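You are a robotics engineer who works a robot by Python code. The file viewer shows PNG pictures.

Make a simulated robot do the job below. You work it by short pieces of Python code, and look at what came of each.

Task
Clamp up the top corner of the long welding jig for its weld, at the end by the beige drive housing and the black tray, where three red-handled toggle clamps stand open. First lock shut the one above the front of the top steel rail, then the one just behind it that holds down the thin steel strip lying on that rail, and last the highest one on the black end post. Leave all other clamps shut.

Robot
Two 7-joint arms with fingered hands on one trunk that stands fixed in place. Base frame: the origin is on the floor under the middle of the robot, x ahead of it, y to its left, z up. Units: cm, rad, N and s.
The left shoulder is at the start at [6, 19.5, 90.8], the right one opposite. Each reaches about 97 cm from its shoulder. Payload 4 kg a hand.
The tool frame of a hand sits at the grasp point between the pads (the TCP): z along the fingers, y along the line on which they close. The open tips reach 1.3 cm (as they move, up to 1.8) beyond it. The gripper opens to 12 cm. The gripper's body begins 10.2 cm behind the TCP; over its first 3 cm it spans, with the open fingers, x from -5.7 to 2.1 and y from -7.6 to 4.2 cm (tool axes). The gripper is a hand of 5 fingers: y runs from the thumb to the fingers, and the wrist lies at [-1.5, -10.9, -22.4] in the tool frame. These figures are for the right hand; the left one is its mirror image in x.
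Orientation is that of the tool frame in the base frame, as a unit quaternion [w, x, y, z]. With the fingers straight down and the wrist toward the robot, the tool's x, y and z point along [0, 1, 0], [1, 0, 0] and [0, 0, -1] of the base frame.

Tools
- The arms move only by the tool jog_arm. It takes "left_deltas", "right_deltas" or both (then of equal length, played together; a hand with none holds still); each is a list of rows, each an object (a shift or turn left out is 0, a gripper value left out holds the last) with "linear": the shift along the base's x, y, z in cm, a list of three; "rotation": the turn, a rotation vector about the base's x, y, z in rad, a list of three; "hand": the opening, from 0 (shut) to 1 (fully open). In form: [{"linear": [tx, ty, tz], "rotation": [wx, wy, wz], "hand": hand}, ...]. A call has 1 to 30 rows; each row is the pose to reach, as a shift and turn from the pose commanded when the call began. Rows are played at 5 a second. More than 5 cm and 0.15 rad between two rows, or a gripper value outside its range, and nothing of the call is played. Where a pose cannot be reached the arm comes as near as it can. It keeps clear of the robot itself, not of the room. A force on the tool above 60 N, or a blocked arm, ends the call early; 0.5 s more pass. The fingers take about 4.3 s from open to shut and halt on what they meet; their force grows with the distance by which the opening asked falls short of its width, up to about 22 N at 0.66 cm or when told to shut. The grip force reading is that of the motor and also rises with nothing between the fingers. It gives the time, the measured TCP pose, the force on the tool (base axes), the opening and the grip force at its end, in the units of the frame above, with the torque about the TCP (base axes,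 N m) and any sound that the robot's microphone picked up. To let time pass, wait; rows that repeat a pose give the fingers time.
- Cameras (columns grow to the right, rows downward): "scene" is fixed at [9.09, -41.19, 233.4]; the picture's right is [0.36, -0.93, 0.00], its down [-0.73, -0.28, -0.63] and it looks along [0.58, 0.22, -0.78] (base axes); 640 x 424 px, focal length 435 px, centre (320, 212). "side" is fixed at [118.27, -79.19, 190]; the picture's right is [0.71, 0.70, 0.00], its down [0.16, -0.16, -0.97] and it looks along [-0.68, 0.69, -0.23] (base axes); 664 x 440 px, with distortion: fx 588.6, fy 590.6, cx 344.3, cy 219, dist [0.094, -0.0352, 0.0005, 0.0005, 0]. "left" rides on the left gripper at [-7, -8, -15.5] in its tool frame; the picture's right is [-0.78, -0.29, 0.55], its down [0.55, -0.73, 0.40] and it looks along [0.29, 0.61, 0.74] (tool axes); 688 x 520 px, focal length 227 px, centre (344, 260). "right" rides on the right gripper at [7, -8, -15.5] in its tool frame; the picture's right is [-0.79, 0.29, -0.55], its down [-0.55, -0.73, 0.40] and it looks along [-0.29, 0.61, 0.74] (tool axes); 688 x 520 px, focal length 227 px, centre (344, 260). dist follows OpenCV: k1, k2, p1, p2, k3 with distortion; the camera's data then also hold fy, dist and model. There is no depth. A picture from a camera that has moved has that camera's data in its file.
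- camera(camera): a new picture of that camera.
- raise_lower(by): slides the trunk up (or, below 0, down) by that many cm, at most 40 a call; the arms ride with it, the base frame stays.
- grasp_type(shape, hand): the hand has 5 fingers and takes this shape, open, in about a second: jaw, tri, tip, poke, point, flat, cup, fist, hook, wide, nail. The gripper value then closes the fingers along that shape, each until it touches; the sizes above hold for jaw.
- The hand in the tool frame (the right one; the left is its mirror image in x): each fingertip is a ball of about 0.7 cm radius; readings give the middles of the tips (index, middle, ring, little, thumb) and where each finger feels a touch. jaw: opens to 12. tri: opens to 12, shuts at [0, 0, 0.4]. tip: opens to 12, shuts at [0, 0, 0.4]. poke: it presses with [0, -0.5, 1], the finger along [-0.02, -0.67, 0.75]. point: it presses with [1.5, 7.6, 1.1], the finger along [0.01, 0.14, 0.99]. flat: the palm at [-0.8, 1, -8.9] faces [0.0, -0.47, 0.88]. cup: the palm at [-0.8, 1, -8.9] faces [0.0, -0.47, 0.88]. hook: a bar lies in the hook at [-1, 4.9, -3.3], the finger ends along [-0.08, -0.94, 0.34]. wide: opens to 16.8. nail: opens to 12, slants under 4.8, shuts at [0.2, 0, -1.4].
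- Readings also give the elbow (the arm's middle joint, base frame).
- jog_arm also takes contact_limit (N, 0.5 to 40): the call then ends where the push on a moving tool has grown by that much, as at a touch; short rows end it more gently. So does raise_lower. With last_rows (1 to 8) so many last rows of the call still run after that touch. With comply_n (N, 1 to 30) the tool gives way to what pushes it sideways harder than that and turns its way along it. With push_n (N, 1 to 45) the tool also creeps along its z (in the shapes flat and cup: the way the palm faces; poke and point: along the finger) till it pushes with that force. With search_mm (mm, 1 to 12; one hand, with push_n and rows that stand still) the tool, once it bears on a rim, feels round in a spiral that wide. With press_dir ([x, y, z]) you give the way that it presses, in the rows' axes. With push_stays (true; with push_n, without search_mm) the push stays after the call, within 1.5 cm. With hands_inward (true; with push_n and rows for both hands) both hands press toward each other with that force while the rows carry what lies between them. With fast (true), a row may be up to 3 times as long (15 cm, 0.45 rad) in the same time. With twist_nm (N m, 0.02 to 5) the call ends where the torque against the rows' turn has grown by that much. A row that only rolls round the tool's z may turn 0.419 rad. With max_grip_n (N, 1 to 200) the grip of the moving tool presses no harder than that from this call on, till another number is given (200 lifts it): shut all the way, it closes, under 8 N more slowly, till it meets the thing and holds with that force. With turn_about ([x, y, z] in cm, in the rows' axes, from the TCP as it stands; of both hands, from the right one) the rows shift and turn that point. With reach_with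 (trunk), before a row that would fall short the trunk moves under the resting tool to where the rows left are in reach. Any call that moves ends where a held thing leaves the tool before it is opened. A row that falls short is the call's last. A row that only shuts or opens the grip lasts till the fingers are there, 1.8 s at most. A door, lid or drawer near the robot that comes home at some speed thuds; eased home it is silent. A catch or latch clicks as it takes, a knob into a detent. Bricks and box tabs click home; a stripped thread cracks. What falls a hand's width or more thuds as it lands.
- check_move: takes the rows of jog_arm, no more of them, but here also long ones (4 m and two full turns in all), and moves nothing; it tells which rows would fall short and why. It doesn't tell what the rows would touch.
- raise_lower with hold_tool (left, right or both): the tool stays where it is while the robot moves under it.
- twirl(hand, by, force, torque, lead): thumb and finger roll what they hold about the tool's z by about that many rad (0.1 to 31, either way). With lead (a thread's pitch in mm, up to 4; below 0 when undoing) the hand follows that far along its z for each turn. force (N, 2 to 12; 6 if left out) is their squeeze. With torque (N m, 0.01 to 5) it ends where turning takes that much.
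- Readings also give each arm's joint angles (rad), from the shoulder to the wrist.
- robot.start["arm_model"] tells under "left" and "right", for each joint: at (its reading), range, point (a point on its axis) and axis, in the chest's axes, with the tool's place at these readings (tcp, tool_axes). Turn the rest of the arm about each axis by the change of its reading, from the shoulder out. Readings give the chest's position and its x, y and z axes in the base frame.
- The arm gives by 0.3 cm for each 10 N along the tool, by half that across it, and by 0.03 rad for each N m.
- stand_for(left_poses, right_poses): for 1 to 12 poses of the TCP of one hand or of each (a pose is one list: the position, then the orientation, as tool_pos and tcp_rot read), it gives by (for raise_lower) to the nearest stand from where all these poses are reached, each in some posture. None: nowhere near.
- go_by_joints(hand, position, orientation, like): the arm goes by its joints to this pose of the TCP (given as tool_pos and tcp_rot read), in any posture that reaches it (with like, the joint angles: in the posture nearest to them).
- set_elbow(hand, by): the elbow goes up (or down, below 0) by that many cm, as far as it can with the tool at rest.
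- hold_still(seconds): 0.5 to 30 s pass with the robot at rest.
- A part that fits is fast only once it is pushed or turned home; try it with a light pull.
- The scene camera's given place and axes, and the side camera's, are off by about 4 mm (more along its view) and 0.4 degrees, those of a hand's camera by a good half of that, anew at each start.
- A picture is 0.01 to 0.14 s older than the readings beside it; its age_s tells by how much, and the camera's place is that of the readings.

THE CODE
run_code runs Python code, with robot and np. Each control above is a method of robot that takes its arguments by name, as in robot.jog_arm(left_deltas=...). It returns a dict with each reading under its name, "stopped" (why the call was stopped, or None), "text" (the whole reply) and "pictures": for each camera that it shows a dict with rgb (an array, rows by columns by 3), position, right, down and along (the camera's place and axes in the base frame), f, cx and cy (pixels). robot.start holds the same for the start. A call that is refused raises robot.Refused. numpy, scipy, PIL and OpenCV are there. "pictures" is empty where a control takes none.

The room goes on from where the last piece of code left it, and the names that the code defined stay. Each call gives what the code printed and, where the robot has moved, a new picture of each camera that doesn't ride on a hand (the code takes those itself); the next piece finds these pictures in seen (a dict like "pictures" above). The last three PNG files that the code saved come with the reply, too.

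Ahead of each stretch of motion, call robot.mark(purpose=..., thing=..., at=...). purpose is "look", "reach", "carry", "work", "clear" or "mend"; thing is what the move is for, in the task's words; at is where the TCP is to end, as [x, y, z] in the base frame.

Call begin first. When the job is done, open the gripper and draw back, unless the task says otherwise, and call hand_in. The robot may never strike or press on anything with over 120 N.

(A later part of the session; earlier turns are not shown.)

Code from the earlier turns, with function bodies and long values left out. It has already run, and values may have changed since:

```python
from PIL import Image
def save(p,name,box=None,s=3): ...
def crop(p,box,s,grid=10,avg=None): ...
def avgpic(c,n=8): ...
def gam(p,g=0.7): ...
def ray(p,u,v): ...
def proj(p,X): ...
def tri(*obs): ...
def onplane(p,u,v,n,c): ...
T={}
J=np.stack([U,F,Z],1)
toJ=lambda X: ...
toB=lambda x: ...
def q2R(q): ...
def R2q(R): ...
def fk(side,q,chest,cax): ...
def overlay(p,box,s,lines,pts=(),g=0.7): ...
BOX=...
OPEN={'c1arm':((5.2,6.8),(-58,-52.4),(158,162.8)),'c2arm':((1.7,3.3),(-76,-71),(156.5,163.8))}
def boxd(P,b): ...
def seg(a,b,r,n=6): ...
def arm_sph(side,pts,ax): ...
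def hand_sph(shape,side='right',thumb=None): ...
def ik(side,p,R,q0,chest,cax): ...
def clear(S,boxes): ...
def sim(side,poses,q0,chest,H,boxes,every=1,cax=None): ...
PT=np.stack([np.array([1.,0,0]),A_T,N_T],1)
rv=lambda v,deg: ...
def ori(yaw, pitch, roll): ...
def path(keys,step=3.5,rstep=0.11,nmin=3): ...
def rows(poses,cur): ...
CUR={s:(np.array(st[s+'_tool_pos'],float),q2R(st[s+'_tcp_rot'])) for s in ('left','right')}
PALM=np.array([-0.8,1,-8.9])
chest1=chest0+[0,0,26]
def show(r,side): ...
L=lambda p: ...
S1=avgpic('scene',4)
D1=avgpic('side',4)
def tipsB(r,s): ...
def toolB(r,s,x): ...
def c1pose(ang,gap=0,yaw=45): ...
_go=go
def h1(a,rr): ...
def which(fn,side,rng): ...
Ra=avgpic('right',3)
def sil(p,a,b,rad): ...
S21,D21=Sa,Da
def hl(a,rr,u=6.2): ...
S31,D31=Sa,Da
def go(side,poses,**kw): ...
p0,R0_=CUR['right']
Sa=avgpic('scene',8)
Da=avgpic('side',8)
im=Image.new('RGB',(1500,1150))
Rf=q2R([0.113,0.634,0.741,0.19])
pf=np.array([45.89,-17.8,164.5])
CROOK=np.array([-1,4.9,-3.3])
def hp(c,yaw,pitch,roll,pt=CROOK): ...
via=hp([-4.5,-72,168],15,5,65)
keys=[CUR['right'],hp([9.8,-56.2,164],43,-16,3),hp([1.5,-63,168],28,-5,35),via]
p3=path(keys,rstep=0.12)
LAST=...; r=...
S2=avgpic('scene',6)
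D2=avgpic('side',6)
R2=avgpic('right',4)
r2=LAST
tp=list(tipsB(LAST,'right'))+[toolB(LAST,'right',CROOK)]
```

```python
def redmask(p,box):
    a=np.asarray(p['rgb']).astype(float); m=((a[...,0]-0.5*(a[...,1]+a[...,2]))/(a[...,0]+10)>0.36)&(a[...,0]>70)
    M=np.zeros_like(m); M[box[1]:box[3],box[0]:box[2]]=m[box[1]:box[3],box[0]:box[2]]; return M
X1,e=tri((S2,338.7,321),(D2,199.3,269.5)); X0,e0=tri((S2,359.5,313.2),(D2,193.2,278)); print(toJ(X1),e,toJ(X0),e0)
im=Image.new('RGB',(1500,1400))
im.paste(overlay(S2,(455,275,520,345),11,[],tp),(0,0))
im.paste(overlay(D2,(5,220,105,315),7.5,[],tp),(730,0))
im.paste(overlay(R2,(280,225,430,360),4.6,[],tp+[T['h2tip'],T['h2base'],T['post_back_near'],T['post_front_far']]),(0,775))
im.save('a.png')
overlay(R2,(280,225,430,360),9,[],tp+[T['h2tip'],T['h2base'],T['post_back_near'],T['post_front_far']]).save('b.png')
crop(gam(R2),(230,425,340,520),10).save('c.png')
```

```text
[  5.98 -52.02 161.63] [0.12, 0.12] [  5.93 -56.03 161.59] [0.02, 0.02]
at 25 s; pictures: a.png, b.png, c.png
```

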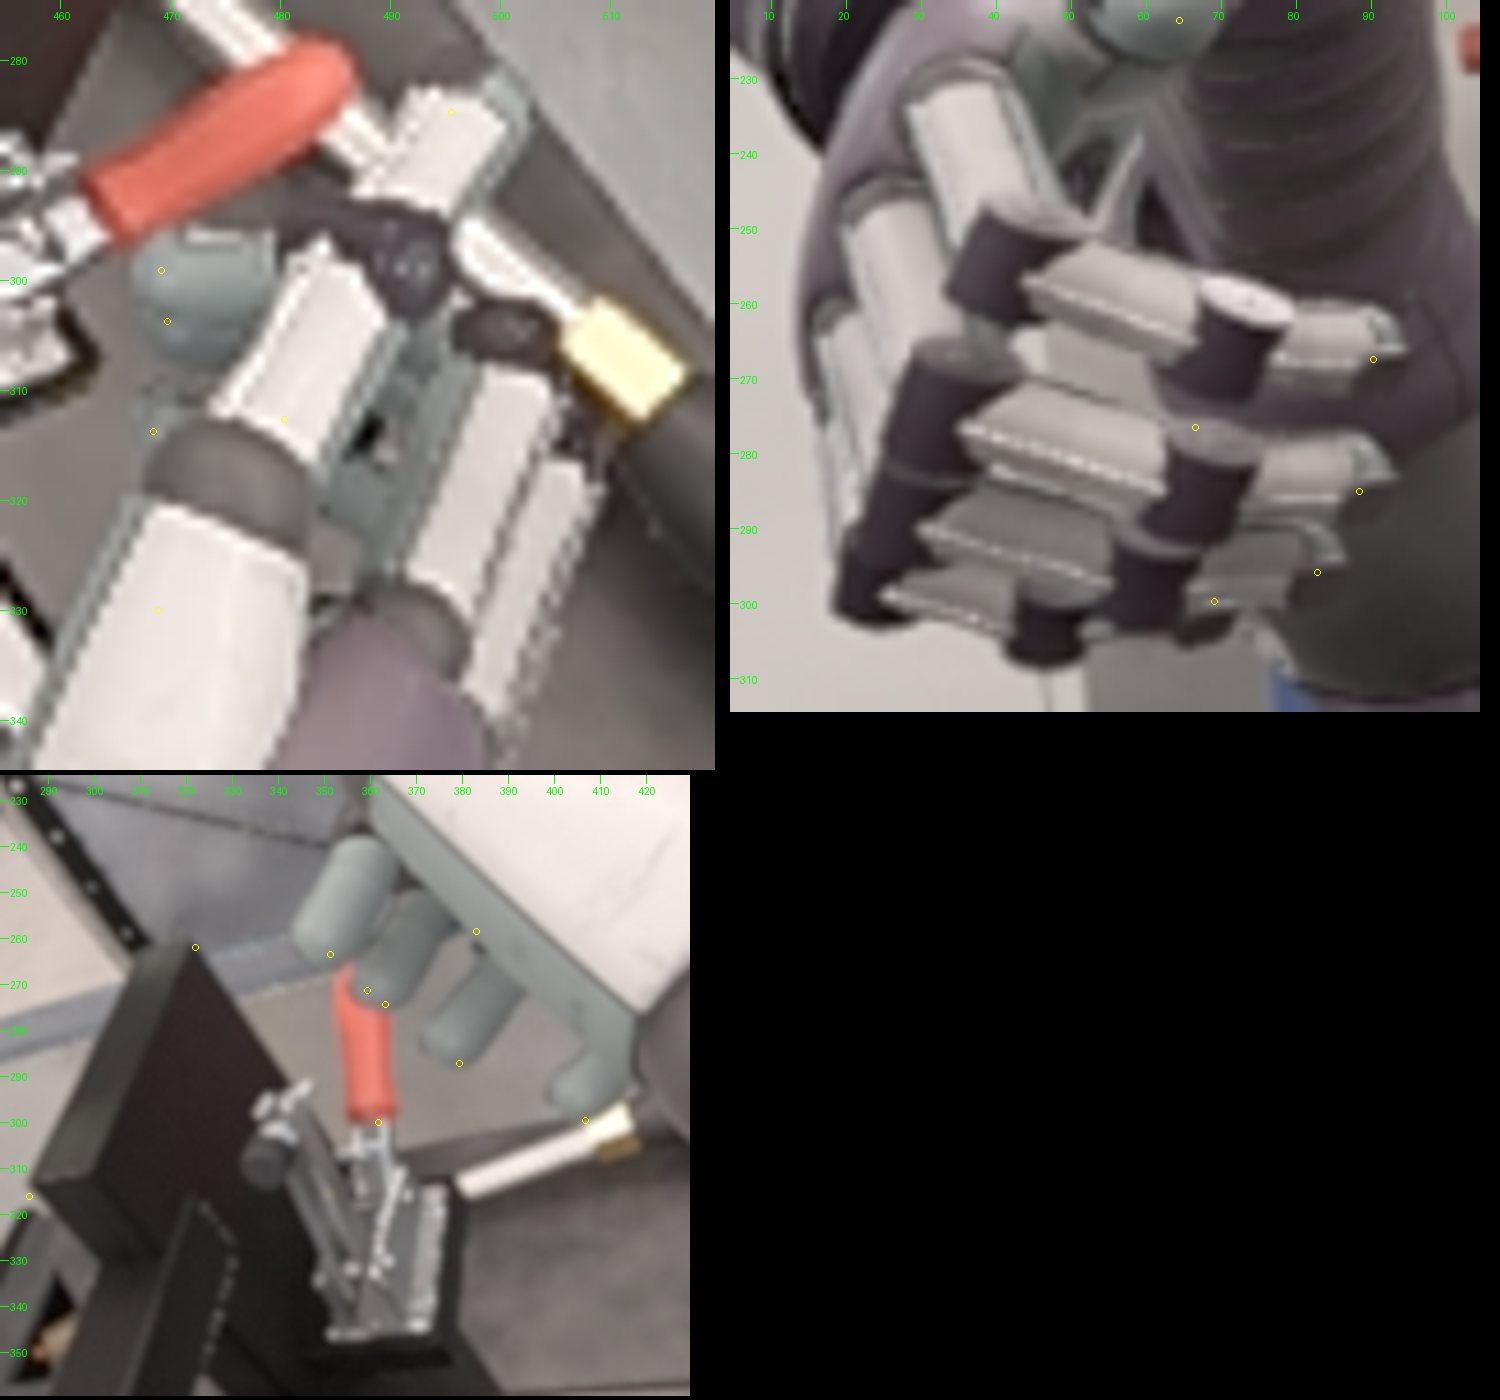

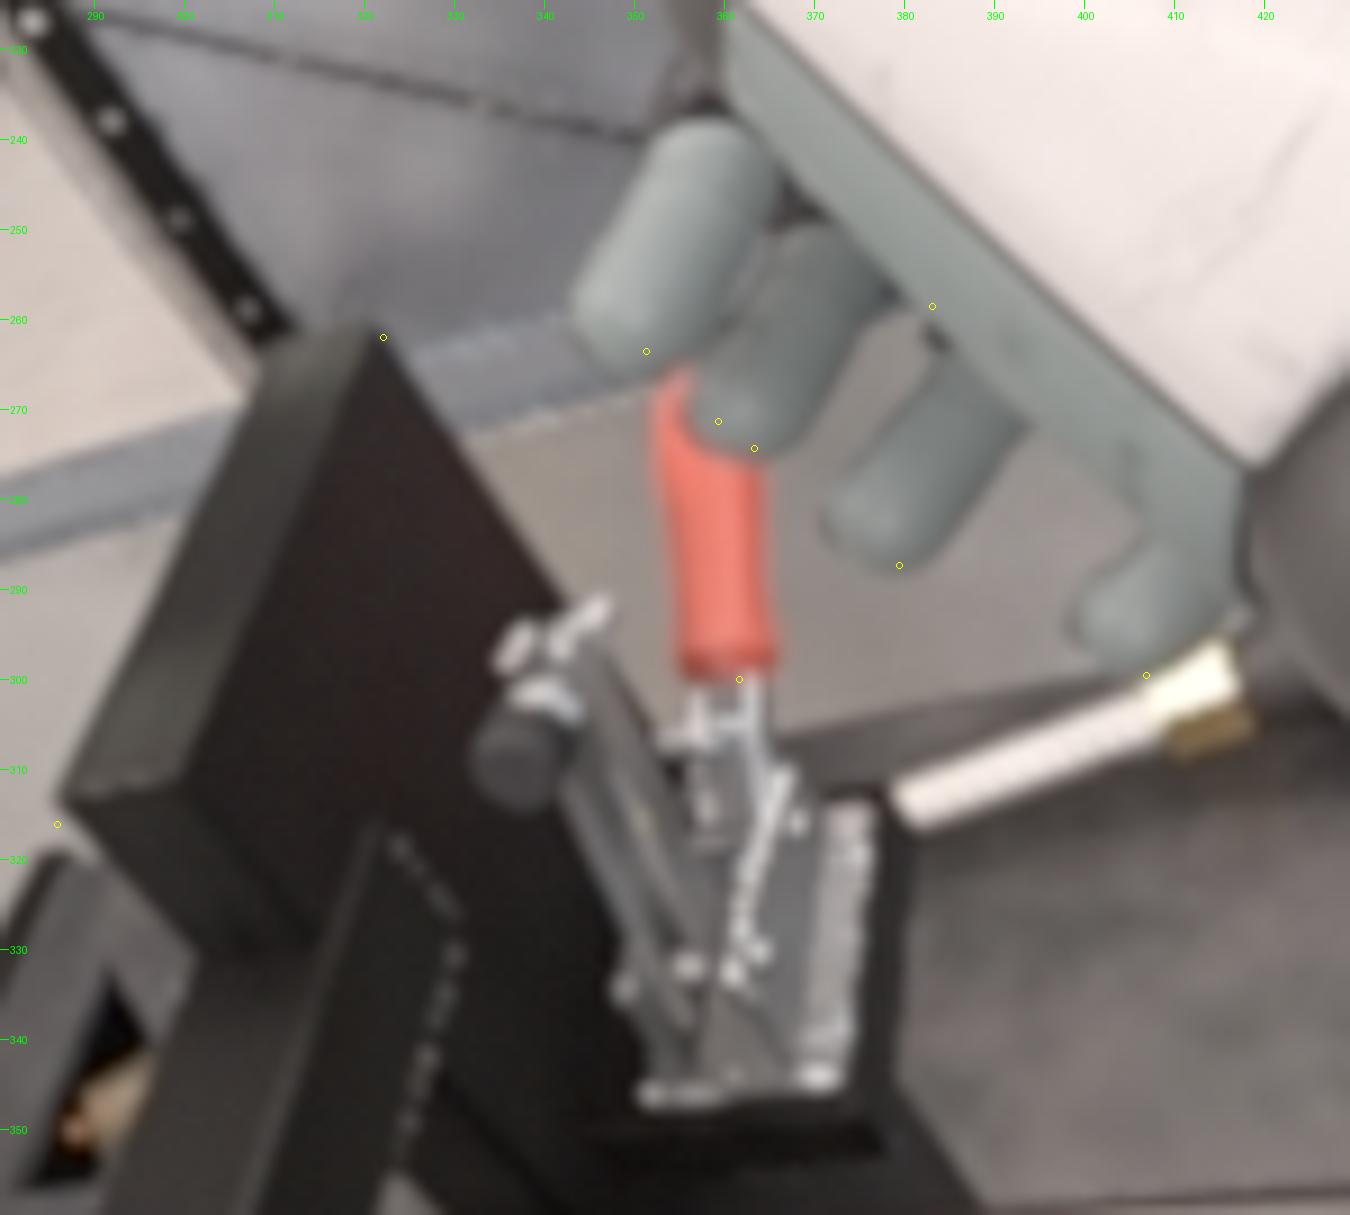

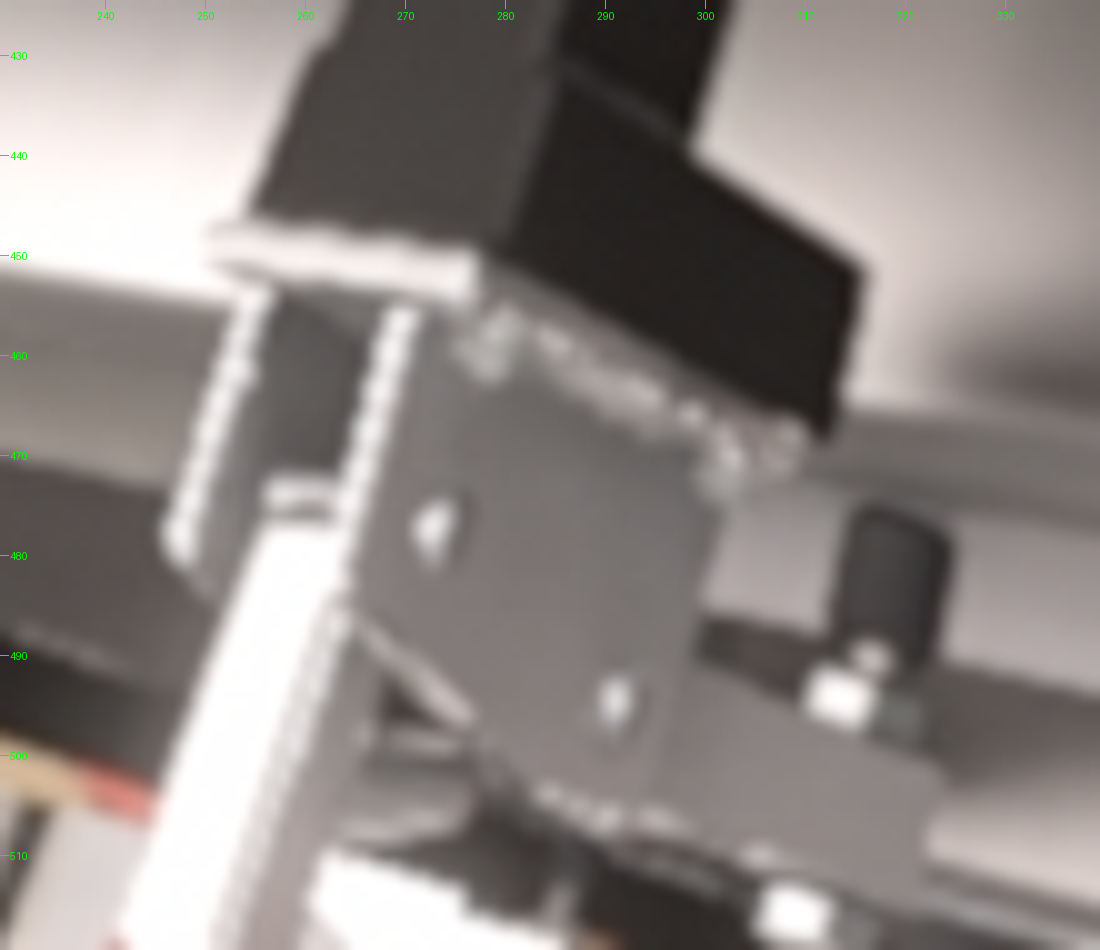

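```python
toP=lambda x:(np.array(x)-PALM)@PT+[-0.8,0,0]
frP=lambda x:(np.array(x)-[-0.8,0,0])@PT.T+PALM
MCP=np.array([[1.2,1.9,-2.1],[-1.0,2.41,-2.2],[-3.1,1.94,-2.0],[-5.1,1.08,-1.73]]); LEN=[(5.6,3.1,2.0),(6.14,3.64,2.07),(5.7,3.33,2.08),(4.7,2.42,1.71)]
def chains(tips,dang=132):
    out=[]
    for m,l,t in zip(MCP,LEN,toP(np.array(tips)[:4])):
        d=t[1:]-l[2]*np.array([np.cos(np.radians(dang)),np.sin(np.radians(dang))]); v=d-m[1:]; D=np.linalg.norm(v)
        a=np.arctan2(v[1],v[0])-np.arccos(np.clip((l[0]**2+D*D-l[1]**2)/(2*l[0]*D),-1,1)); p=m[1:]+l[0]*np.array([np.cos(a),np.sin(a)])
        fx=lambda n:m[0]+(t[0]-m[0])*(n-m[2])/(t[2]-m[2])
        out.append(frP([m,[fx(p[1]),*p],[fx(d[1]),*d],t]))
    return np.array(out)
CH=chains(r2['right_fingertips'])
lines=[toolB(r2,'right',c) for c in CH]
im=Image.new('RGB',(1500,800))
im.paste(overlay(S2,(455,275,520,345),11,lines,np.concatenate(lines)),(0,0))
im.paste(overlay(D2,(5,220,105,315),7.5,lines,np.concatenate(lines)),(730,0)); im.save('a.png')
def hook_sph(CH):
    S=[];ID=[]
    for i,c in enumerate(CH):
        for j,(rad,n) in enumerate(((0.9,10),(0.8,12),(0.72,8))):
            S+=seg(c[j],c[j+1],rad,n); ID+=[(i,j)]*n
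    return np.array(S),np.array(ID)
HS,HID=hook_sph(CH)
BODY=[(7,-8,-15.5,2.2)]
for x in (-4.2,-2.5,-0.8,0.9): BODY+=seg((x*0.7-0.4,-3,-12.8),(x,3.5,-9.3),1.5,5)
BODY+=seg((1,-1.5,-10.5),(3.8,2.5,-7.5),1.5,3)+seg((3.8,2.5,-7.5),(5.56,6.66,-4.85),1,5)+seg((-1.5,-10.9,-22.4),(-1.5,-6.3,-16.3),4,3)
BODY=np.array(BODY,float)
PV2=np.array([2.46,-74.88,157.8])
res=[]
for roll in range(10,101,10):
  for yaw in range(-10,41,10):
    for pitch in range(-15,26,10):
      RJ=J.T@ori(yaw,pitch,roll); P=(HS[:,:3]-CROOK)@RJ.T; B=(BODY[:,:3]-CROOK)@RJ.T; C=(CH-CROOK)@RJ.T
      for du in np.arange(-3.5,1,0.25):
        for dz in np.arange(-3,4.1,0.5):
          o=np.array([PV2[0]+du,0,164.3+dz]); Q=P+o
          zc=np.clip(Q[:,2],PV2[2],164.3); lat2=(Q[:,0]-PV2[0])**2+(Q[:,2]-zc)**2; rr=(HS[:,3]+0.8)**2-lat2
          ok=rr>0
          if not ok.any(): continue
          ff=np.where(ok,PV2[1]-np.sqrt(np.maximum(rr,0))-Q[:,1],99); f0=ff.min(); o[1]=f0; Q=P+o
          cs=[]
          for i in range(4):
              k=np.argmin(np.where(HID[:,0]==i,ff,99))
              if ff[k]<f0+0.25:
                  n=np.array([PV2[0],PV2[1],zc[k]])-Q[k]; n/=np.linalg.norm(n); cs.append((i,HID[k,1],zc[k]-PV2[2],n,abs(np.cross(P[k]-C[i,0],[0,1,0])@RJ[:,0])))
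          if len(cs)<2: continue
          cl=min((boxd(Q,BOX['post'])-HS[:,3]).min(),9); cb=min((boxd(B+o,BOX[k])-BODY[:,3]).min() for k in ('post','bracket','rail','c1handle'))
          cr=(boxd(Q,((1.5,3.4),(-76,-66),(156,159.5)))-HS[:,3]).min()
          nu=[np.degrees(np.arctan2(c[3][0],c[3][1])) for c in cs]; dev=0 if min(nu)<0<max(nu) else min(np.abs(nu))
          if cl<0.1 or cb<1 or cr<0.3 or min(c[3][1] for c in cs)<0.6: continue
          fr=200/sum(c[2] for c in cs); tq=fr*max(c[4] for c in cs)/100
          res.append((round(tq+dev/60-min(cl,0.6)*0.3,2),roll,yaw,pitch,du,dz,round(f0,2),round(tq,2),round(cl,2),round(cb,1),[(c[0],int(c[1]),round(c[2],1),round(x)) for c,x in zip(cs,nu)]))
res.sort(key=lambda x:x[0]); print(len(res))
for roll in range(10,101,10):
    for x in [y for y in res if y[1]==roll][:4]: print(str(x).replace('np.float64',''))
```

```text
1619
((0.96), 10, -10, -5, (-1.0), (2.0), (-75.38), (1.14), (0.69), (2.3), [(0, 2, (6.5), -50), (1, 2, (6.1), 26)])
((1.02), 10, -10, -5, (-1.0), (1.5), (-75.44), (1.2), (0.69), (1.8), [(0, 2, (6.4), -48), (1, 2, (5.6), 25)])
((1.04), 10, -10, 5, (-1.25), (2.5), (-75.66), (1.22), (0.94), (3.3), [(0, 2, (6.5), -43), (1, 2, (6.5), 36)])
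((1.09), 10, -10, 5, (-1.0), (2.0), (-75.69), (1.27), (0.69), (2.8), [(0, 2, (6.5), -49), (1, 2, (6.0), 28)])
((0.93), 20, -10, -5, (-1.5), (2.0), (-75.39), (1.11), (0.93), (2.8), [(0, 2, (6.5), -42), (1, 2, (6.2), 27)])
((0.97), 20, -10, -5, (-1.25), (1.5), (-75.39), (1.15), (0.68), (2.3), [(0, 2, (6.5), -49), (1, 2, (5.7), 19)])
((1.05), 20, -10, -5, (-1.25), (1.0), (-75.43), (1.23), (0.68), (1.8), [(0, 2, (6.3), -48), (1, 2, (5.2), 19)])
((1.05), 20, -10, 5, (-1.5), (2.0), (-75.66), (1.23), (0.93), (3.5), [(0, 2, (6.5), -41), (1, 2, (6.1), 30)])
((0.9), 30, -10, -15, (-1.25), (0.5), (-75.13), (1.05), (0.5), (1.2), [(0, 2, (6.5), -51), (1, 2, (5.1), 5)])
((0.9), 30, 40, -5, (-0.5), (3.0), (-75.89), (1.08), (0.59), (5.3), [(1, 2, (6.5), -44), (2, 2, (6.5), 25)])
((0.94), 30, 10, -15, (-0.75), (3.0), (-75.02), (1.05), (0.35), (3.7), [(1, 2, (6.5), -27), (2, 2, (6.5), 46)])
((0.94), 30, 20, -15, (-0.75), (3.0), (-75.09), (1.05), (0.37), (3.9), [(1, 2, (6.5), -33), (2, 2, (6.5), 42)])
((0.69), 40, -10, -15, (-1.25), (0.0), (-75.2), (0.81), (0.4), (1.3), [(0, 2, (6.5), -47), (1, 2, (4.9), -7), (2, 2, (3.6), 43)])
((0.86), 40, -10, -15, (-1.25), (2.0), (-75.05), (1.0), (0.49), (2.3), [(1, 2, (6.5), -7), (2, 2, (5.6), 46)])
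((0.88), 40, 0, -15, (-1.25), (2.5), (-75.09), (1.06), (0.65), (3.8), [(1, 2, (6.5), -14), (2, 2, (6.1), 46)])
((0.91), 40, 0, -5, (-1.25), (0.0), (-75.6), (1.02), (0.37), (2.3), [(0, 2, (6.5), -49), (1, 2, (4.6), -12), (2, 2, (3.5), 46)])
((0.67), 50, -10, -5, (-1.75), (0.5), (-75.49), (0.85), (0.88), (3.2), [(0, 2, (6.5), -43), (1, 2, (5.5), 0), (2, 2, (4.1), 46)])
((0.82), 50, -10, -15, (-1.75), (2.0), (-74.99), (1.0), (1.12), (2.9), [(1, 2, (6.5), 0), (2, 2, (5.7), 46)])
((0.87), 50, -10, -15, (-1.75), (1.5), (-74.99), (1.05), (0.93), (2.7), [(1, 2, (6.5), 0), (2, 2, (5.2), 46)])
((0.87), 50, -10, -15, (-1.5), (1.5), (-75.2), (1.05), (0.69), (2.4), [(1, 2, (6.5), -9), (2, 2, (5.2), 34)])
((0.85), 60, 10, 5, (-2.25), (0.5), (-76.32), (1.03), (1.46), (5.8), [(0, 2, (6.5), -21), (1, 2, (5.7), 0), (2, 2, (4.3), 45)])
((0.87), 60, -10, -15, (-2.0), (1.5), (-75.15), (1.05), (1.37), (3.1), [(1, 2, (6.5), 0), (2, 2, (5.4), 34)])
((0.9), 60, 40, 15, (-2.0), (0.0), (-77.57), (1.08), (1.72), (5.1), [(0, 2, (6.5), 0), (1, 2, (5.5), -4), (2, 2, (4.0), 39)])
((0.9), 60, 40, 15, (-1.75), (0.0), (-77.55), (1.08), (1.47), (5.0), [(0, 2, (6.5), -12), (1, 2, (5.5), -13), (2, 2, (4.0), 32)])
((0.89), 70, 40, 5, (-2.25), (0.0), (-77.45), (1.07), (1.83), (5.9), [(0, 2, (6.5), 20), (1, 2, (5.7), 0), (2, 2, (4.1), 34)])
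((0.89), 70, 40, 5, (-2.0), (0.0), (-77.43), (1.07), (1.58), (5.8), [(0, 2, (6.5), 7), (1, 2, (5.7), -9), (2, 2, (4.1), 27)])
((0.89), 70, 40, 5, (-1.75), (0.0), (-77.53), (1.07), (1.33), (5.6), [(0, 2, (6.5), -7), (1, 2, (5.7), -17), (2, 2, (4.1), 17)])
((0.92), 70, 30, 5, (-2.25), (0.0), (-77.13), (1.1), (1.69), (6.0), [(0, 2, (6.5), 6), (1, 2, (5.7), -5), (2, 2, (4.1), 31)])
((0.98), 80, 40, 5, (-2.25), (-1.0), (-77.7), (1.16), (1.74), (4.4), [(0, 2, (6.5), 20), (1, 2, (5.1), -3), (2, 2, (3.4), 25)])
((1.07), 80, 40, 5, (-2.25), (-1.5), (-77.7), (1.25), (1.74), (3.9), [(0, 2, (6.5), 20), (1, 2, (4.6), -3), (2, 2, (2.9), 24)])
((1.08), 80, 40, 5, (-2.5), (-1.0), (-77.55), (1.16), (1.99), (4.4), [(0, 2, (6.5), 31), (1, 2, (5.1), 6), (2, 2, (3.4), 35)])
((1.11), 80, 0, -15, (-2.25), (0.5), (-75.74), (1.29), (1.6), (1.0), [(1, 2, (6.5), -7), (2, 2, (4.9), 8)])
((0.95), 90, 40, -5, (-2.25), (-1.0), (-77.66), (1.13), (1.7), (1.6), [(0, 2, (6.5), 30), (1, 2, (5.4), -4), (2, 2, (3.6), 14)])
((1.03), 90, 40, -5, (-2.25), (-1.5), (-77.69), (1.21), (1.7), (1.1), [(0, 2, (6.5), 30), (1, 2, (4.9), -4), (2, 2, (3.1), 14)])
((1.11), 90, 40, -5, (-2.5), (-1.5), (-77.58), (1.21), (1.95), (1.1), [(0, 2, (6.5), 40), (1, 2, (4.9), 5), (2, 2, (3.1), 24)])
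((1.17), 90, 40, -15, (-1.0), (3.0), (-76.9), (1.35), (0.93), (3.6), [(2, 2, (6.5), -40), (3, 2, (5.6), 47)])
((1.23), 100, 40, -15, (-1.5), (2.5), (-77.29), (1.41), (1.22), (1.5), [(2, 2, (6.5), -27), (3, 2, (5.3), 50)])
((1.28), 100, 40, -5, (-1.5), (2.0), (-77.91), (1.46), (1.22), (3.0), [(2, 2, (6.5), -22), (3, 2, (5.1), 50)])
((1.3), 100, 40, -15, (-1.5), (2.0), (-77.49), (1.48), (1.17), (1.0), [(2, 2, (6.5), -23), (3, 2, (4.8), 45)])
((1.3), 100, 40, -15, (-1.25), (2.0), (-77.52), (1.48), (0.95), (1.0), [(2, 2, (6.5), -31), (3, 2, (4.8), 37)])
at 25 s; pictures: a.png
```

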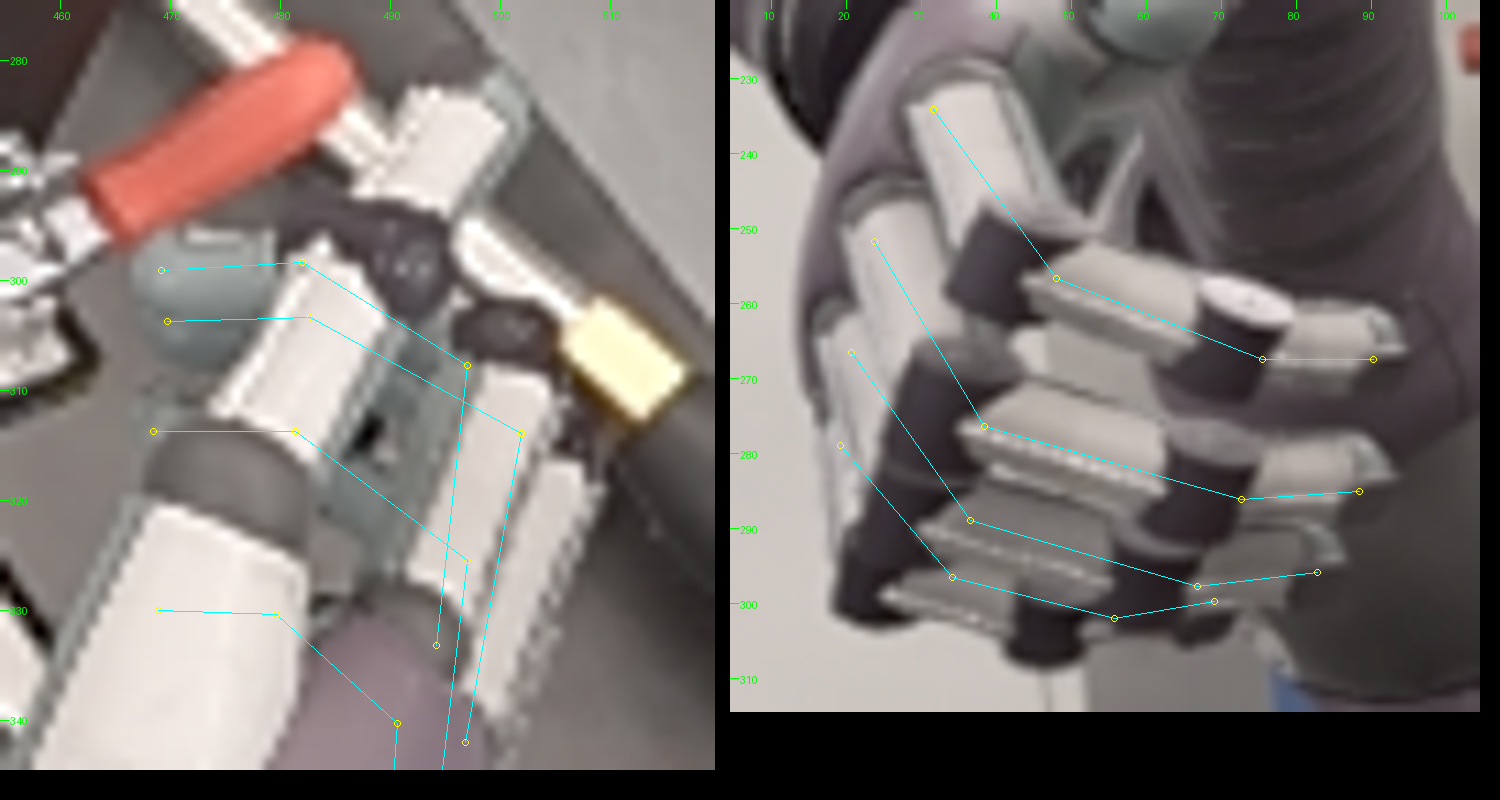

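```python
def hdir2(a): a=np.radians(a); return np.array([0,-np.cos(a),np.sin(a)]),np.array([0,np.sin(a),np.cos(a)])
def hgap(Q,rad,a):
    h,t=hdir2(a); s=np.clip((Q-PV2)@h,0,6.5); v=PV2+s[:,None]*h-Q; d=np.linalg.norm(v,axis=1); return d-rad-0.8,s,v/d[:,None]
CORR=np.array([0.1,-0.1,-0.15])
def c2pose(a,gap=0,ui=1.15,roll=60,yaw=12,pe=4,verbose=False,re=6.6):
    R=ori(yaw,np.interp(a,[27,88],[17,pe]),roll); RJ=J.T@R; h,t=hdir2(a); ri=np.interp(a,[27,80],[5.8,re])
    P=(HS[:,:3]-CH[0,3])@RJ.T
    for off in np.arange(4,0,-0.02):
        o=PV2+[ui,0,0]+h*ri-t*off
        if hgap(P+o,HS[:,3],a)[0].min()<=0: break
    o=o-t*gap
    if verbose:
        g,s,n=hgap(P+o,HS[:,3],a); out=[]
        for i in range(4):
            k=np.argmin(np.where(HID[:,0]==i,g,99)); out.append('g%.2f r%.1f n%d'%(g[k],s[k],np.degrees(np.arctan2(n[k][0],n[k]@t))))
        print(a,roll,yaw,pe,ui,out,'post %.2f'%(boxd(P+o,BOX['post'])-HS[:,3]).min())
    return toB(o+CORR)-R@CH[0,3],R
for roll,yaw,pe in ((55,8,3),(60,12,0),(60,12,4),(60,20,4),(60,20,8),(65,25,4)):
    for ui in (0.7,1.0,1.3): c2pose(88,0,ui,roll,yaw,pe,True)
for a in range(27,95,10): c2pose(a,verbose=True)
```

```text
88 55 8 3 0.7 ['g-0.00 r6.5 n-27', 'g0.64 r4.8 n-4', 'g0.45 r3.4 n31', 'g1.72 r2.7 n84'] post 1.12
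88 55 8 3 1.0 ['g-0.00 r6.5 n-41', 'g0.48 r4.8 n-13', 'g0.13 r3.4 n26', 'g1.41 r2.7 n88'] post 0.82
88 55 8 3 1.3 ['g0.19 r6.5 n-49', 'g0.54 r4.8 n-21', 'g-0.01 r3.4 n16', 'g1.10 r2.7 n88'] post 0.52
88 60 12 0 0.7 ['g-0.00 r6.5 n-27', 'g0.76 r4.8 n-9', 'g0.53 r3.3 n20', 'g1.50 r2.4 n76'] post 1.12
88 60 12 0 1.0 ['g-0.00 r6.5 n-41', 'g0.64 r4.8 n-18', 'g0.25 r3.3 n13', 'g1.17 r2.4 n79'] post 0.82
88 60 12 0 1.3 ['g0.09 r6.5 n-54', 'g0.57 r4.8 n-27', 'g-0.00 r3.3 n4', 'g0.84 r2.4 n82'] post 0.52
88 60 12 4 0.7 ['g-0.00 r6.5 n-27', 'g0.63 r4.7 n-9', 'g0.31 r3.3 n23', 'g1.45 r2.4 n81'] post 1.12
88 60 12 4 1.0 ['g-0.00 r6.5 n-41', 'g0.52 r4.7 n-19', 'g0.02 r3.3 n15', 'g1.13 r2.4 n85'] post 0.82
88 60 12 4 1.3 ['g0.23 r6.5 n-48', 'g0.65 r4.7 n-26', 'g-0.01 r3.3 n4', 'g0.83 r2.4 n84'] post 0.52
88 60 20 4 0.7 ['g-0.00 r6.5 n-27', 'g0.70 r4.7 n-12', 'g0.46 r3.3 n18', 'g1.63 r2.4 n72'] post 1.12
88 60 20 4 1.0 ['g-0.00 r6.5 n-41', 'g0.59 r4.7 n-21', 'g0.19 r3.3 n11', 'g1.29 r2.4 n74'] post 0.82
88 60 20 4 1.3 ['g0.11 r6.5 n-52', 'g0.58 r4.7 n-31', 'g-0.00 r3.3 n1', 'g0.96 r2.4 n76'] post 0.52
88 60 20 8 0.7 ['g-0.00 r6.5 n-27', 'g0.57 r4.7 n-13', 'g0.24 r3.2 n21', 'g1.56 r2.5 n78'] post 1.12
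88 60 20 8 1.0 ['g0.01 r6.5 n-40', 'g0.49 r4.7 n-23', 'g-0.02 r3.2 n13', 'g1.23 r2.5 n80'] post 0.82
88 60 20 8 1.3 ['g0.25 r6.5 n-47', 'g0.66 r4.7 n-29', 'g-0.02 r3.2 n1', 'g0.94 r2.5 n78'] post 0.52
88 65 25 4 0.7 ['g-0.00 r6.5 n-27', 'g0.70 r4.7 n-18', 'g0.37 r3.1 n9', 'g1.37 r2.1 n67'] post 1.11
88 65 25 4 1.0 ['g-0.00 r6.5 n-41', 'g0.64 r4.7 n-28', 'g0.14 r3.1 n0', 'g1.02 r2.1 n69'] post 0.81
88 65 25 4 1.3 ['g0.10 r6.5 n-53', 'g0.65 r4.7 n-37', 'g-0.01 r3.1 n-10', 'g0.67 r2.1 n71'] post 0.51
27 60 12 4 1.15 ['g-0.01 r6.5 n-29', 'g1.61 r5.1 n-15', 'g2.30 r3.8 n4', 'g2.84 r2.3 n34'] post 1.92
37 60 12 4 1.15 ['g-0.01 r6.4 n-35', 'g1.42 r5.0 n-16', 'g1.92 r3.6 n4', 'g2.38 r2.2 n39'] post 1.67
47 60 12 4 1.15 ['g-0.01 r6.3 n-42', 'g1.25 r4.9 n-17', 'g1.54 r3.5 n5', 'g1.95 r2.1 n45'] post 1.29
57 60 12 4 1.15 ['g-0.01 r6.3 n-49', 'g1.08 r4.9 n-18', 'g1.16 r3.4 n5', 'g1.59 r2.1 n53'] post 0.89
67 60 12 4 1.15 ['g-0.01 r6.4 n-49', 'g0.89 r4.8 n-19', 'g0.75 r3.3 n6', 'g1.28 r2.1 n62'] post 0.67
77 60 12 4 1.15 ['g-0.01 r6.5 n-49', 'g0.67 r4.8 n-21', 'g0.32 r3.3 n8', 'g1.06 r2.3 n74'] post 0.67
87 60 12 4 1.15 ['g0.07 r6.5 n-46', 'g0.56 r4.7 n-23', 'g-0.01 r3.3 n10', 'g0.98 r2.4 n84'] post 0.67
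at 25 s; pictures: none, as the robot has not moved
```

```python
for roll,yaw,pe,re in ((30,10,0,6.3),(35,10,0,6.5),(40,10,0,6.7),(40,10,-5,6.7),(45,5,-5,6.9),(45,10,0,6.9),(50,5,-5,7.1)):
    for ui in (1.0,1.25,1.5): c2pose(88,0,ui,roll,yaw,pe,True,re)
```

```text
88 30 10 0 1.0 ['g-0.00 r6.3 n-41', 'g0.66 r5.0 n5', 'g1.13 r4.2 n45', 'g2.75 r4.3 n82'] post 0.82
88 30 10 0 1.25 ['g-0.00 r6.3 n-55', 'g0.37 r5.0 n-1', 'g0.76 r4.2 n45', 'g2.47 r4.3 n85'] post 0.57
88 30 10 0 1.5 ['g0.05 r6.3 n-72', 'g-0.00 r5.0 n-11', 'g0.31 r4.2 n49', 'g2.21 r4.3 n91'] post 0.32
88 35 10 0 1.0 ['g-0.00 r6.5 n-41', 'g0.64 r5.1 n2', 'g0.98 r4.1 n42', 'g2.56 r4.1 n81'] post 0.82
88 35 10 0 1.25 ['g-0.00 r6.5 n-55', 'g0.36 r5.1 n-5', 'g0.61 r4.1 n42', 'g2.28 r4.1 n85'] post 0.57
88 35 10 0 1.5 ['g0.04 r6.5 n-73', 'g-0.01 r5.1 n-15', 'g0.13 r4.1 n45', 'g2.02 r4.1 n92'] post 0.32
88 40 10 0 1.0 ['g-0.01 r6.5 n-41', 'g0.59 r5.2 n-1', 'g0.80 r4.1 n39', 'g2.34 r3.9 n82'] post 0.82
88 40 10 0 1.25 ['g-0.00 r6.5 n-56', 'g0.34 r5.2 n-9', 'g0.43 r4.1 n38', 'g2.06 r3.9 n86'] post 0.57
88 40 10 0 1.5 ['g0.07 r6.5 n-72', 'g0.05 r5.2 n-20', 'g-0.01 r4.1 n39', 'g1.80 r3.9 n91'] post 0.32
88 40 10 -5 1.0 ['g-0.01 r6.5 n-41', 'g0.72 r5.3 n-1', 'g0.98 r4.2 n35', 'g2.38 r3.9 n78'] post 0.82
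88 40 10 -5 1.25 ['g-0.00 r6.5 n-56', 'g0.47 r5.3 n-8', 'g0.61 r4.2 n34', 'g2.08 r3.9 n82'] post 0.57
88 40 10 -5 1.5 ['g0.01 r6.5 n-71', 'g-0.01 r5.3 n-21', 'g0.01 r4.2 n39', 'g1.80 r3.9 n91'] post 0.32
88 45 5 -5 1.0 ['g-0.01 r6.5 n-43', 'g0.58 r5.4 n-2', 'g0.65 r4.1 n36', 'g1.98 r3.6 n84'] post 0.82
88 45 5 -5 1.25 ['g-0.00 r6.5 n-58', 'g0.31 r5.4 n-11', 'g0.26 r4.1 n35', 'g1.71 r3.6 n89'] post 0.57
88 45 5 -5 1.5 ['g0.14 r6.5 n-68', 'g0.23 r5.4 n-20', 'g-0.01 r4.1 n30', 'g1.46 r3.6 n92'] post 0.32
88 45 10 0 1.0 ['g-0.01 r6.5 n-43', 'g0.52 r5.3 n-5', 'g0.59 r4.1 n35', 'g2.07 r3.7 n83'] post 0.82
88 45 10 0 1.25 ['g-0.00 r6.5 n-58', 'g0.27 r5.3 n-14', 'g0.20 r4.1 n34', 'g1.80 r3.7 n87'] post 0.57
88 45 10 0 1.5 ['g0.17 r6.5 n-65', 'g0.27 r5.3 n-22', 'g-0.00 r4.1 n28', 'g1.54 r3.7 n88'] post 0.32
88 50 5 -5 1.0 ['g-0.01 r6.5 n-46', 'g0.49 r5.5 n-7', 'g0.42 r4.2 n31', 'g1.68 r3.4 n85'] post 0.82
88 50 5 -5 1.25 ['g-0.00 r6.5 n-63', 'g0.21 r5.5 n-16', 'g0.00 r4.2 n30', 'g1.42 r3.4 n91'] post 0.57
88 50 5 -5 1.5 ['g0.25 r6.5 n-64', 'g0.39 r5.5 n-23', 'g-0.01 r4.2 n20', 'g1.17 r3.4 n89'] post 0.32
at 25 s; pictures: none, as the robot has not moved
```

```python
c2=lambda a,gap=0,v=False:c2pose(a,gap,float(np.interp(a,[27,70],[1.0,0.85])),58,float(np.interp(a,[27,88],[12,22])),4,v,6.9)
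for a in range(27,95,10): c2(a,0,True)
HH=np.r_[HS,BODY]
pre2=c2(27,0.9)
keys=[CUR['right'],(pre2[0]+toB([-3.3,2.2,2.6]),ori(13,13,60)),(pre2[0]+toB([-2.0,-0.1,0.3]),pre2[1]),pre2]
p4=path(keys,step=2.0)
BX={**BOX,'c2arm':OPEN['c2arm']}
q=sim('right',p4,LAST['right_joint angles'],chest1,HH,BX)
print([round(hgap(toJ(HH[:,:3]@R.T+p)-CORR,HH[:,3],27)[0].min(),2) for p,R in p4])
arc2=[c2(27,0.3)]+[c2(a) for a in np.arange(30,83,5.2)]
q=sim('right',arc2,q,chest1,HH,BOX,every=2)
print(robot.check_move(right_deltas=rows(p4+arc2,CUR['right']))['text'])
```

```text
27 58 12.0 4 1.0 ['g-0.01 r6.3 n-29', 'g1.63 r5.1 n-11', 'g2.38 r3.9 n7', 'g3.02 r2.4 n37'] post 2.03
37 58 13.639344262295081 4 0.9651162790697674 ['g-0.01 r6.0 n-39', 'g1.51 r5.1 n-11', 'g2.11 r3.8 n8', 'g2.73 r2.4 n41'] post 1.89
47 58 15.278688524590164 4 0.9302325581395349 ['g-0.00 r6.2 n-37', 'g1.42 r5.1 n-11', 'g1.87 r3.7 n9', 'g2.50 r2.4 n45'] post 1.62
57 58 16.918032786885245 4 0.8953488372093024 ['g-0.01 r6.4 n-36', 'g1.28 r5.1 n-11', 'g1.57 r3.6 n11', 'g2.26 r2.5 n50'] post 1.26
67 58 18.557377049180328 4 0.8604651162790697 ['g-0.01 r6.5 n-34', 'g1.11 r5.1 n-12', 'g1.24 r3.6 n12', 'g2.05 r2.6 n56'] post 0.99
77 58 20.196721311475407 4 0.85 ['g-0.01 r6.5 n-35', 'g0.87 r5.1 n-14', 'g0.83 r3.7 n14', 'g1.82 r2.8 n63'] post 0.97
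87 58 21.83606557377049 4 0.85 ['g-0.01 r6.5 n-35', 'g0.62 r5.1 n-16', 'g0.42 r3.6 n17', 'g1.64 r2.8 n71'] post 0.97
0 tcp [ -0.19 -68.33 166.61] wr [-19. -53. 173.] el [-21. -26. 149.] q [-0.23 -0.19 -0.27  0.97 -0.21  1.    0.97] e0.0 ('rail', 10.6) ('c2arm', 3.9)
1 tcp [ -0.04 -69.26 165.66] wr [-18. -54. 172.] el [-21. -26. 149.] q [-0.24 -0.17 -0.3   0.96 -0.18  0.99  0.95] e0.0 ('rail', 9.9) ('c2arm', 3.3)
2 tcp [  0.22 -70.5  164.42] wr [-18. -55. 172.] el [-20. -27. 149.] q [-0.24 -0.15 -0.35  0.95 -0.14  0.99  0.92] e0.0 ('rail', 9.0) ('c2arm', 2.7)
3 tcp [  0.56 -71.72 163.19] wr [-18. -57. 171.] el [-19. -27. 149.] q [-0.24 -0.12 -0.39  0.94 -0.1   0.99  0.9 ] e0.0 ('rail', 8.0) ('c2arm', 2.4)
4 tcp [  0.96 -72.92 161.98] wr [-17. -58. 170.] el [-18. -28. 149.] q [-0.23 -0.08 -0.43  0.92 -0.06  0.99  0.87] e0.0 ('rail', 7.2) ('c2arm', 1.8)
5 tcp [  1.43 -74.1  160.78] wr [-16. -59. 170.] el [-17. -29. 149.] q [-0.22 -0.04 -0.48  0.88 -0.01  1.01  0.85] e0.0 ('rail', 6.4) ('c2arm', 1.9)
6 tcp [  1.95 -75.27 159.59] wr [-16. -60. 169.] el [-15. -30. 149.] q [-0.2   0.03 -0.52  0.83  0.06  1.05  0.83] e0.0 ('rail', 5.7) ('shelf', 2.3)
7 tcp [  2.53 -76.5  158.24] wr [-15. -62. 169.] el [-14. -32. 149.] q [-0.15  0.1  -0.55  0.75  0.13  1.1   0.81] e0.0 ('rail', 5.0) ('shelf', 2.7)
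8 tcp [  3.27 -77.55 157.32] wr [-14. -63. 168.] el [-12. -33. 149.] q [-0.1   0.16 -0.55  0.68  0.19  1.14  0.8 ] e0.0 ('rail', 4.4) ('c2arm', 3.2)
9 tcp [  4.48 -77.59 157.08] wr [-13. -63. 168.] el [-12. -33. 149.] q [-0.14  0.16 -0.56  0.72  0.15  1.11  0.83] e0.0 ('rail', 4.2) ('c2arm', 2.2)
10 tcp [  5.22 -77.41 157.05] wr [-12. -63. 168.] el [-12. -33. 149.] q [-0.17  0.15 -0.56  0.75  0.12  1.09  0.85] e0.0 ('rail', 4.2) ('c2arm', 1.4)
[np.float64(8.18), np.float64(7.1), np.float64(5.73), np.float64(4.35), np.float64(2.94), np.float64(1.76), np.float64(1.14), np.float64(0.27), np.float64(0.6), np.float64(0.63), np.float64(0.79)]
0 tcp [  5.22 -77.14 157.58] wr [-12. -63. 169.] el [-12. -33. 149.] q [-0.17  0.15 -0.56  0.72  0.12  1.11  0.85] e0.0 ('rail', 4.7) ('shelf', 1.8)
2 tcp [  5.12 -76.85 158.66] wr [-12. -63. 169.] el [-12. -33. 149.] q [-0.15  0.16 -0.54  0.68  0.15  1.12  0.82] e0.0 ('rail', 5.4) ('shelf', 1.7)
4 tcp [  4.99 -76.49 159.63] wr [-13. -62. 170.] el [-12. -33. 149.] q [-0.13  0.15 -0.53  0.66  0.19  1.12  0.77] e0.0 ('rail', 6.0) ('post', 1.7)
6 tcp [  4.86 -75.94 160.53] wr [-14. -62. 170.] el [-12. -33. 149.] q [-0.12  0.14 -0.52  0.66  0.22  1.11  0.72] e0.0 ('rail', 6.5) ('post', 1.3)
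8 tcp [  4.73 -75.16 161.34] wr [-14. -61. 170.] el [-13. -32. 149.] q [-0.13  0.11 -0.51  0.68  0.23  1.09  0.68] e0.0 ('rail', 6.9) ('post', 0.9)
10 tcp [  4.61 -74.14 162.01] wr [-15. -61. 170.] el [-14. -31. 149.] q [-0.16  0.07 -0.49  0.72  0.22  1.07  0.64] e0.0 ('rail', 7.3) ('post', 0.9)
11 tcp [  4.57 -73.57 162.24] wr [-15. -60. 170.] el [-15. -31. 149.] q [-0.18  0.04 -0.49  0.76  0.21  1.05  0.63] e0.0 ('rail', 7.3) ('post', 0.9)
every row is in reach
right fingertips at the last pose, as now bent (base frame): [[57.3, -52.5, 163.9], [57.6, -53.1, 162.0], [56.6, -53.8, 160.6], [54.2, -54.8, 159.8], [58.1, -54.2, 170.0]]
at 25 s; pictures: scene, side
```

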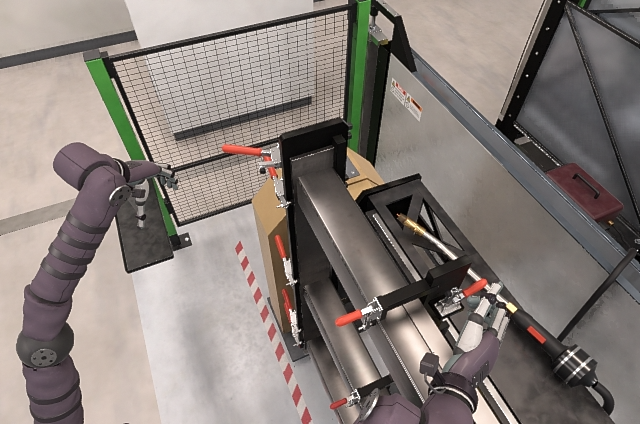

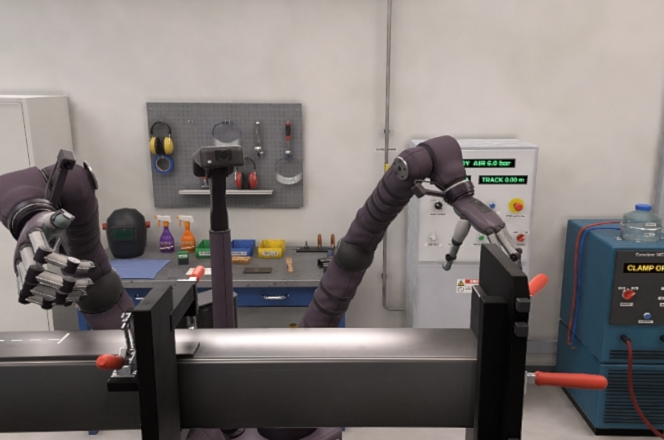

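```python
keys=[CUR['right'],(pre2[0]+toB([-4.2,2.0,2.6]),ori(13,13,60)),(pre2[0]+toB([-2.7,-0.1,0.2]),pre2[1]),pre2]
p4=path(keys,step=1.8)
print([float(round(hgap(toJ(HH[:,:3]@R.T+p)-CORR,HH[:,3],27)[0].min(),2)) for p,R in p4])
robot.mark(purpose='reach',thing='toggle clamp that holds down the thin steel strip',at=L(pre2[0]))
r=go('right',p4)
def rep(r,side='right'): print('\n'.join(l for l in r['text'].split('\n') if any(w in l for w in (side+'_fingertips',side+'_joint',side+'_open',side+'_finger_force','short','trunk'))))
rep(r); print(toJ(tipsB(r,'right')))
def look2():
    global Sa,Da,Ra
    Sa=avgpic('scene',4); Da=avgpic('side',4); Ra=avgpic('right',3); tp=list(tipsB(LAST,'right'))
    overlay(Sa,(410,230,550,370),7,[],tp).save('a.png')
    overlay(Da,(30,250,200,420),6,[],tp).save('b.png')
    overlay(Ra,(280,200,440,360),6,[],tp).save('c.png')
look2()
```

```text
[8.26, 7.37, 6.25, 5.05, 3.88, 2.88, 2.2, 1.29, 1.04, 0.88, 0.65, 0.79]
t 27.7 stopped None | tcpJ [  5.45 -77.82 156.72] FJ [-0.35  0.64 -0.5 ] TJ [-0.01 -0.01  0.  ] elbowJ [-12.15 -32.81 148.68]
right_opening: 3.96
right_finger_force: 0.0
right_fingertips: [[0.83, 3.8, -1.66], [-0.99, 4.28, -0.88], [-2.84, 3.47, -1.48], [-4.59, 2.59, -3.28], [5.6, 6.61, -4.75]]
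right_joint angles: [-0.176, 0.145, -0.564, 0.757, 0.127, 1.082, 0.843]
trunk travel left (down, up): [-59.0, 0.0]
[[  3.72 -81.42 158.14]
 [  3.34 -81.74 156.16]
 [  2.05 -80.59 154.95]
 [ -0.17 -79.21 154.47]
 [  3.04 -84.4  163.69]]
at 28 s; pictures: scene, side, a.png, b.png, c.png
```

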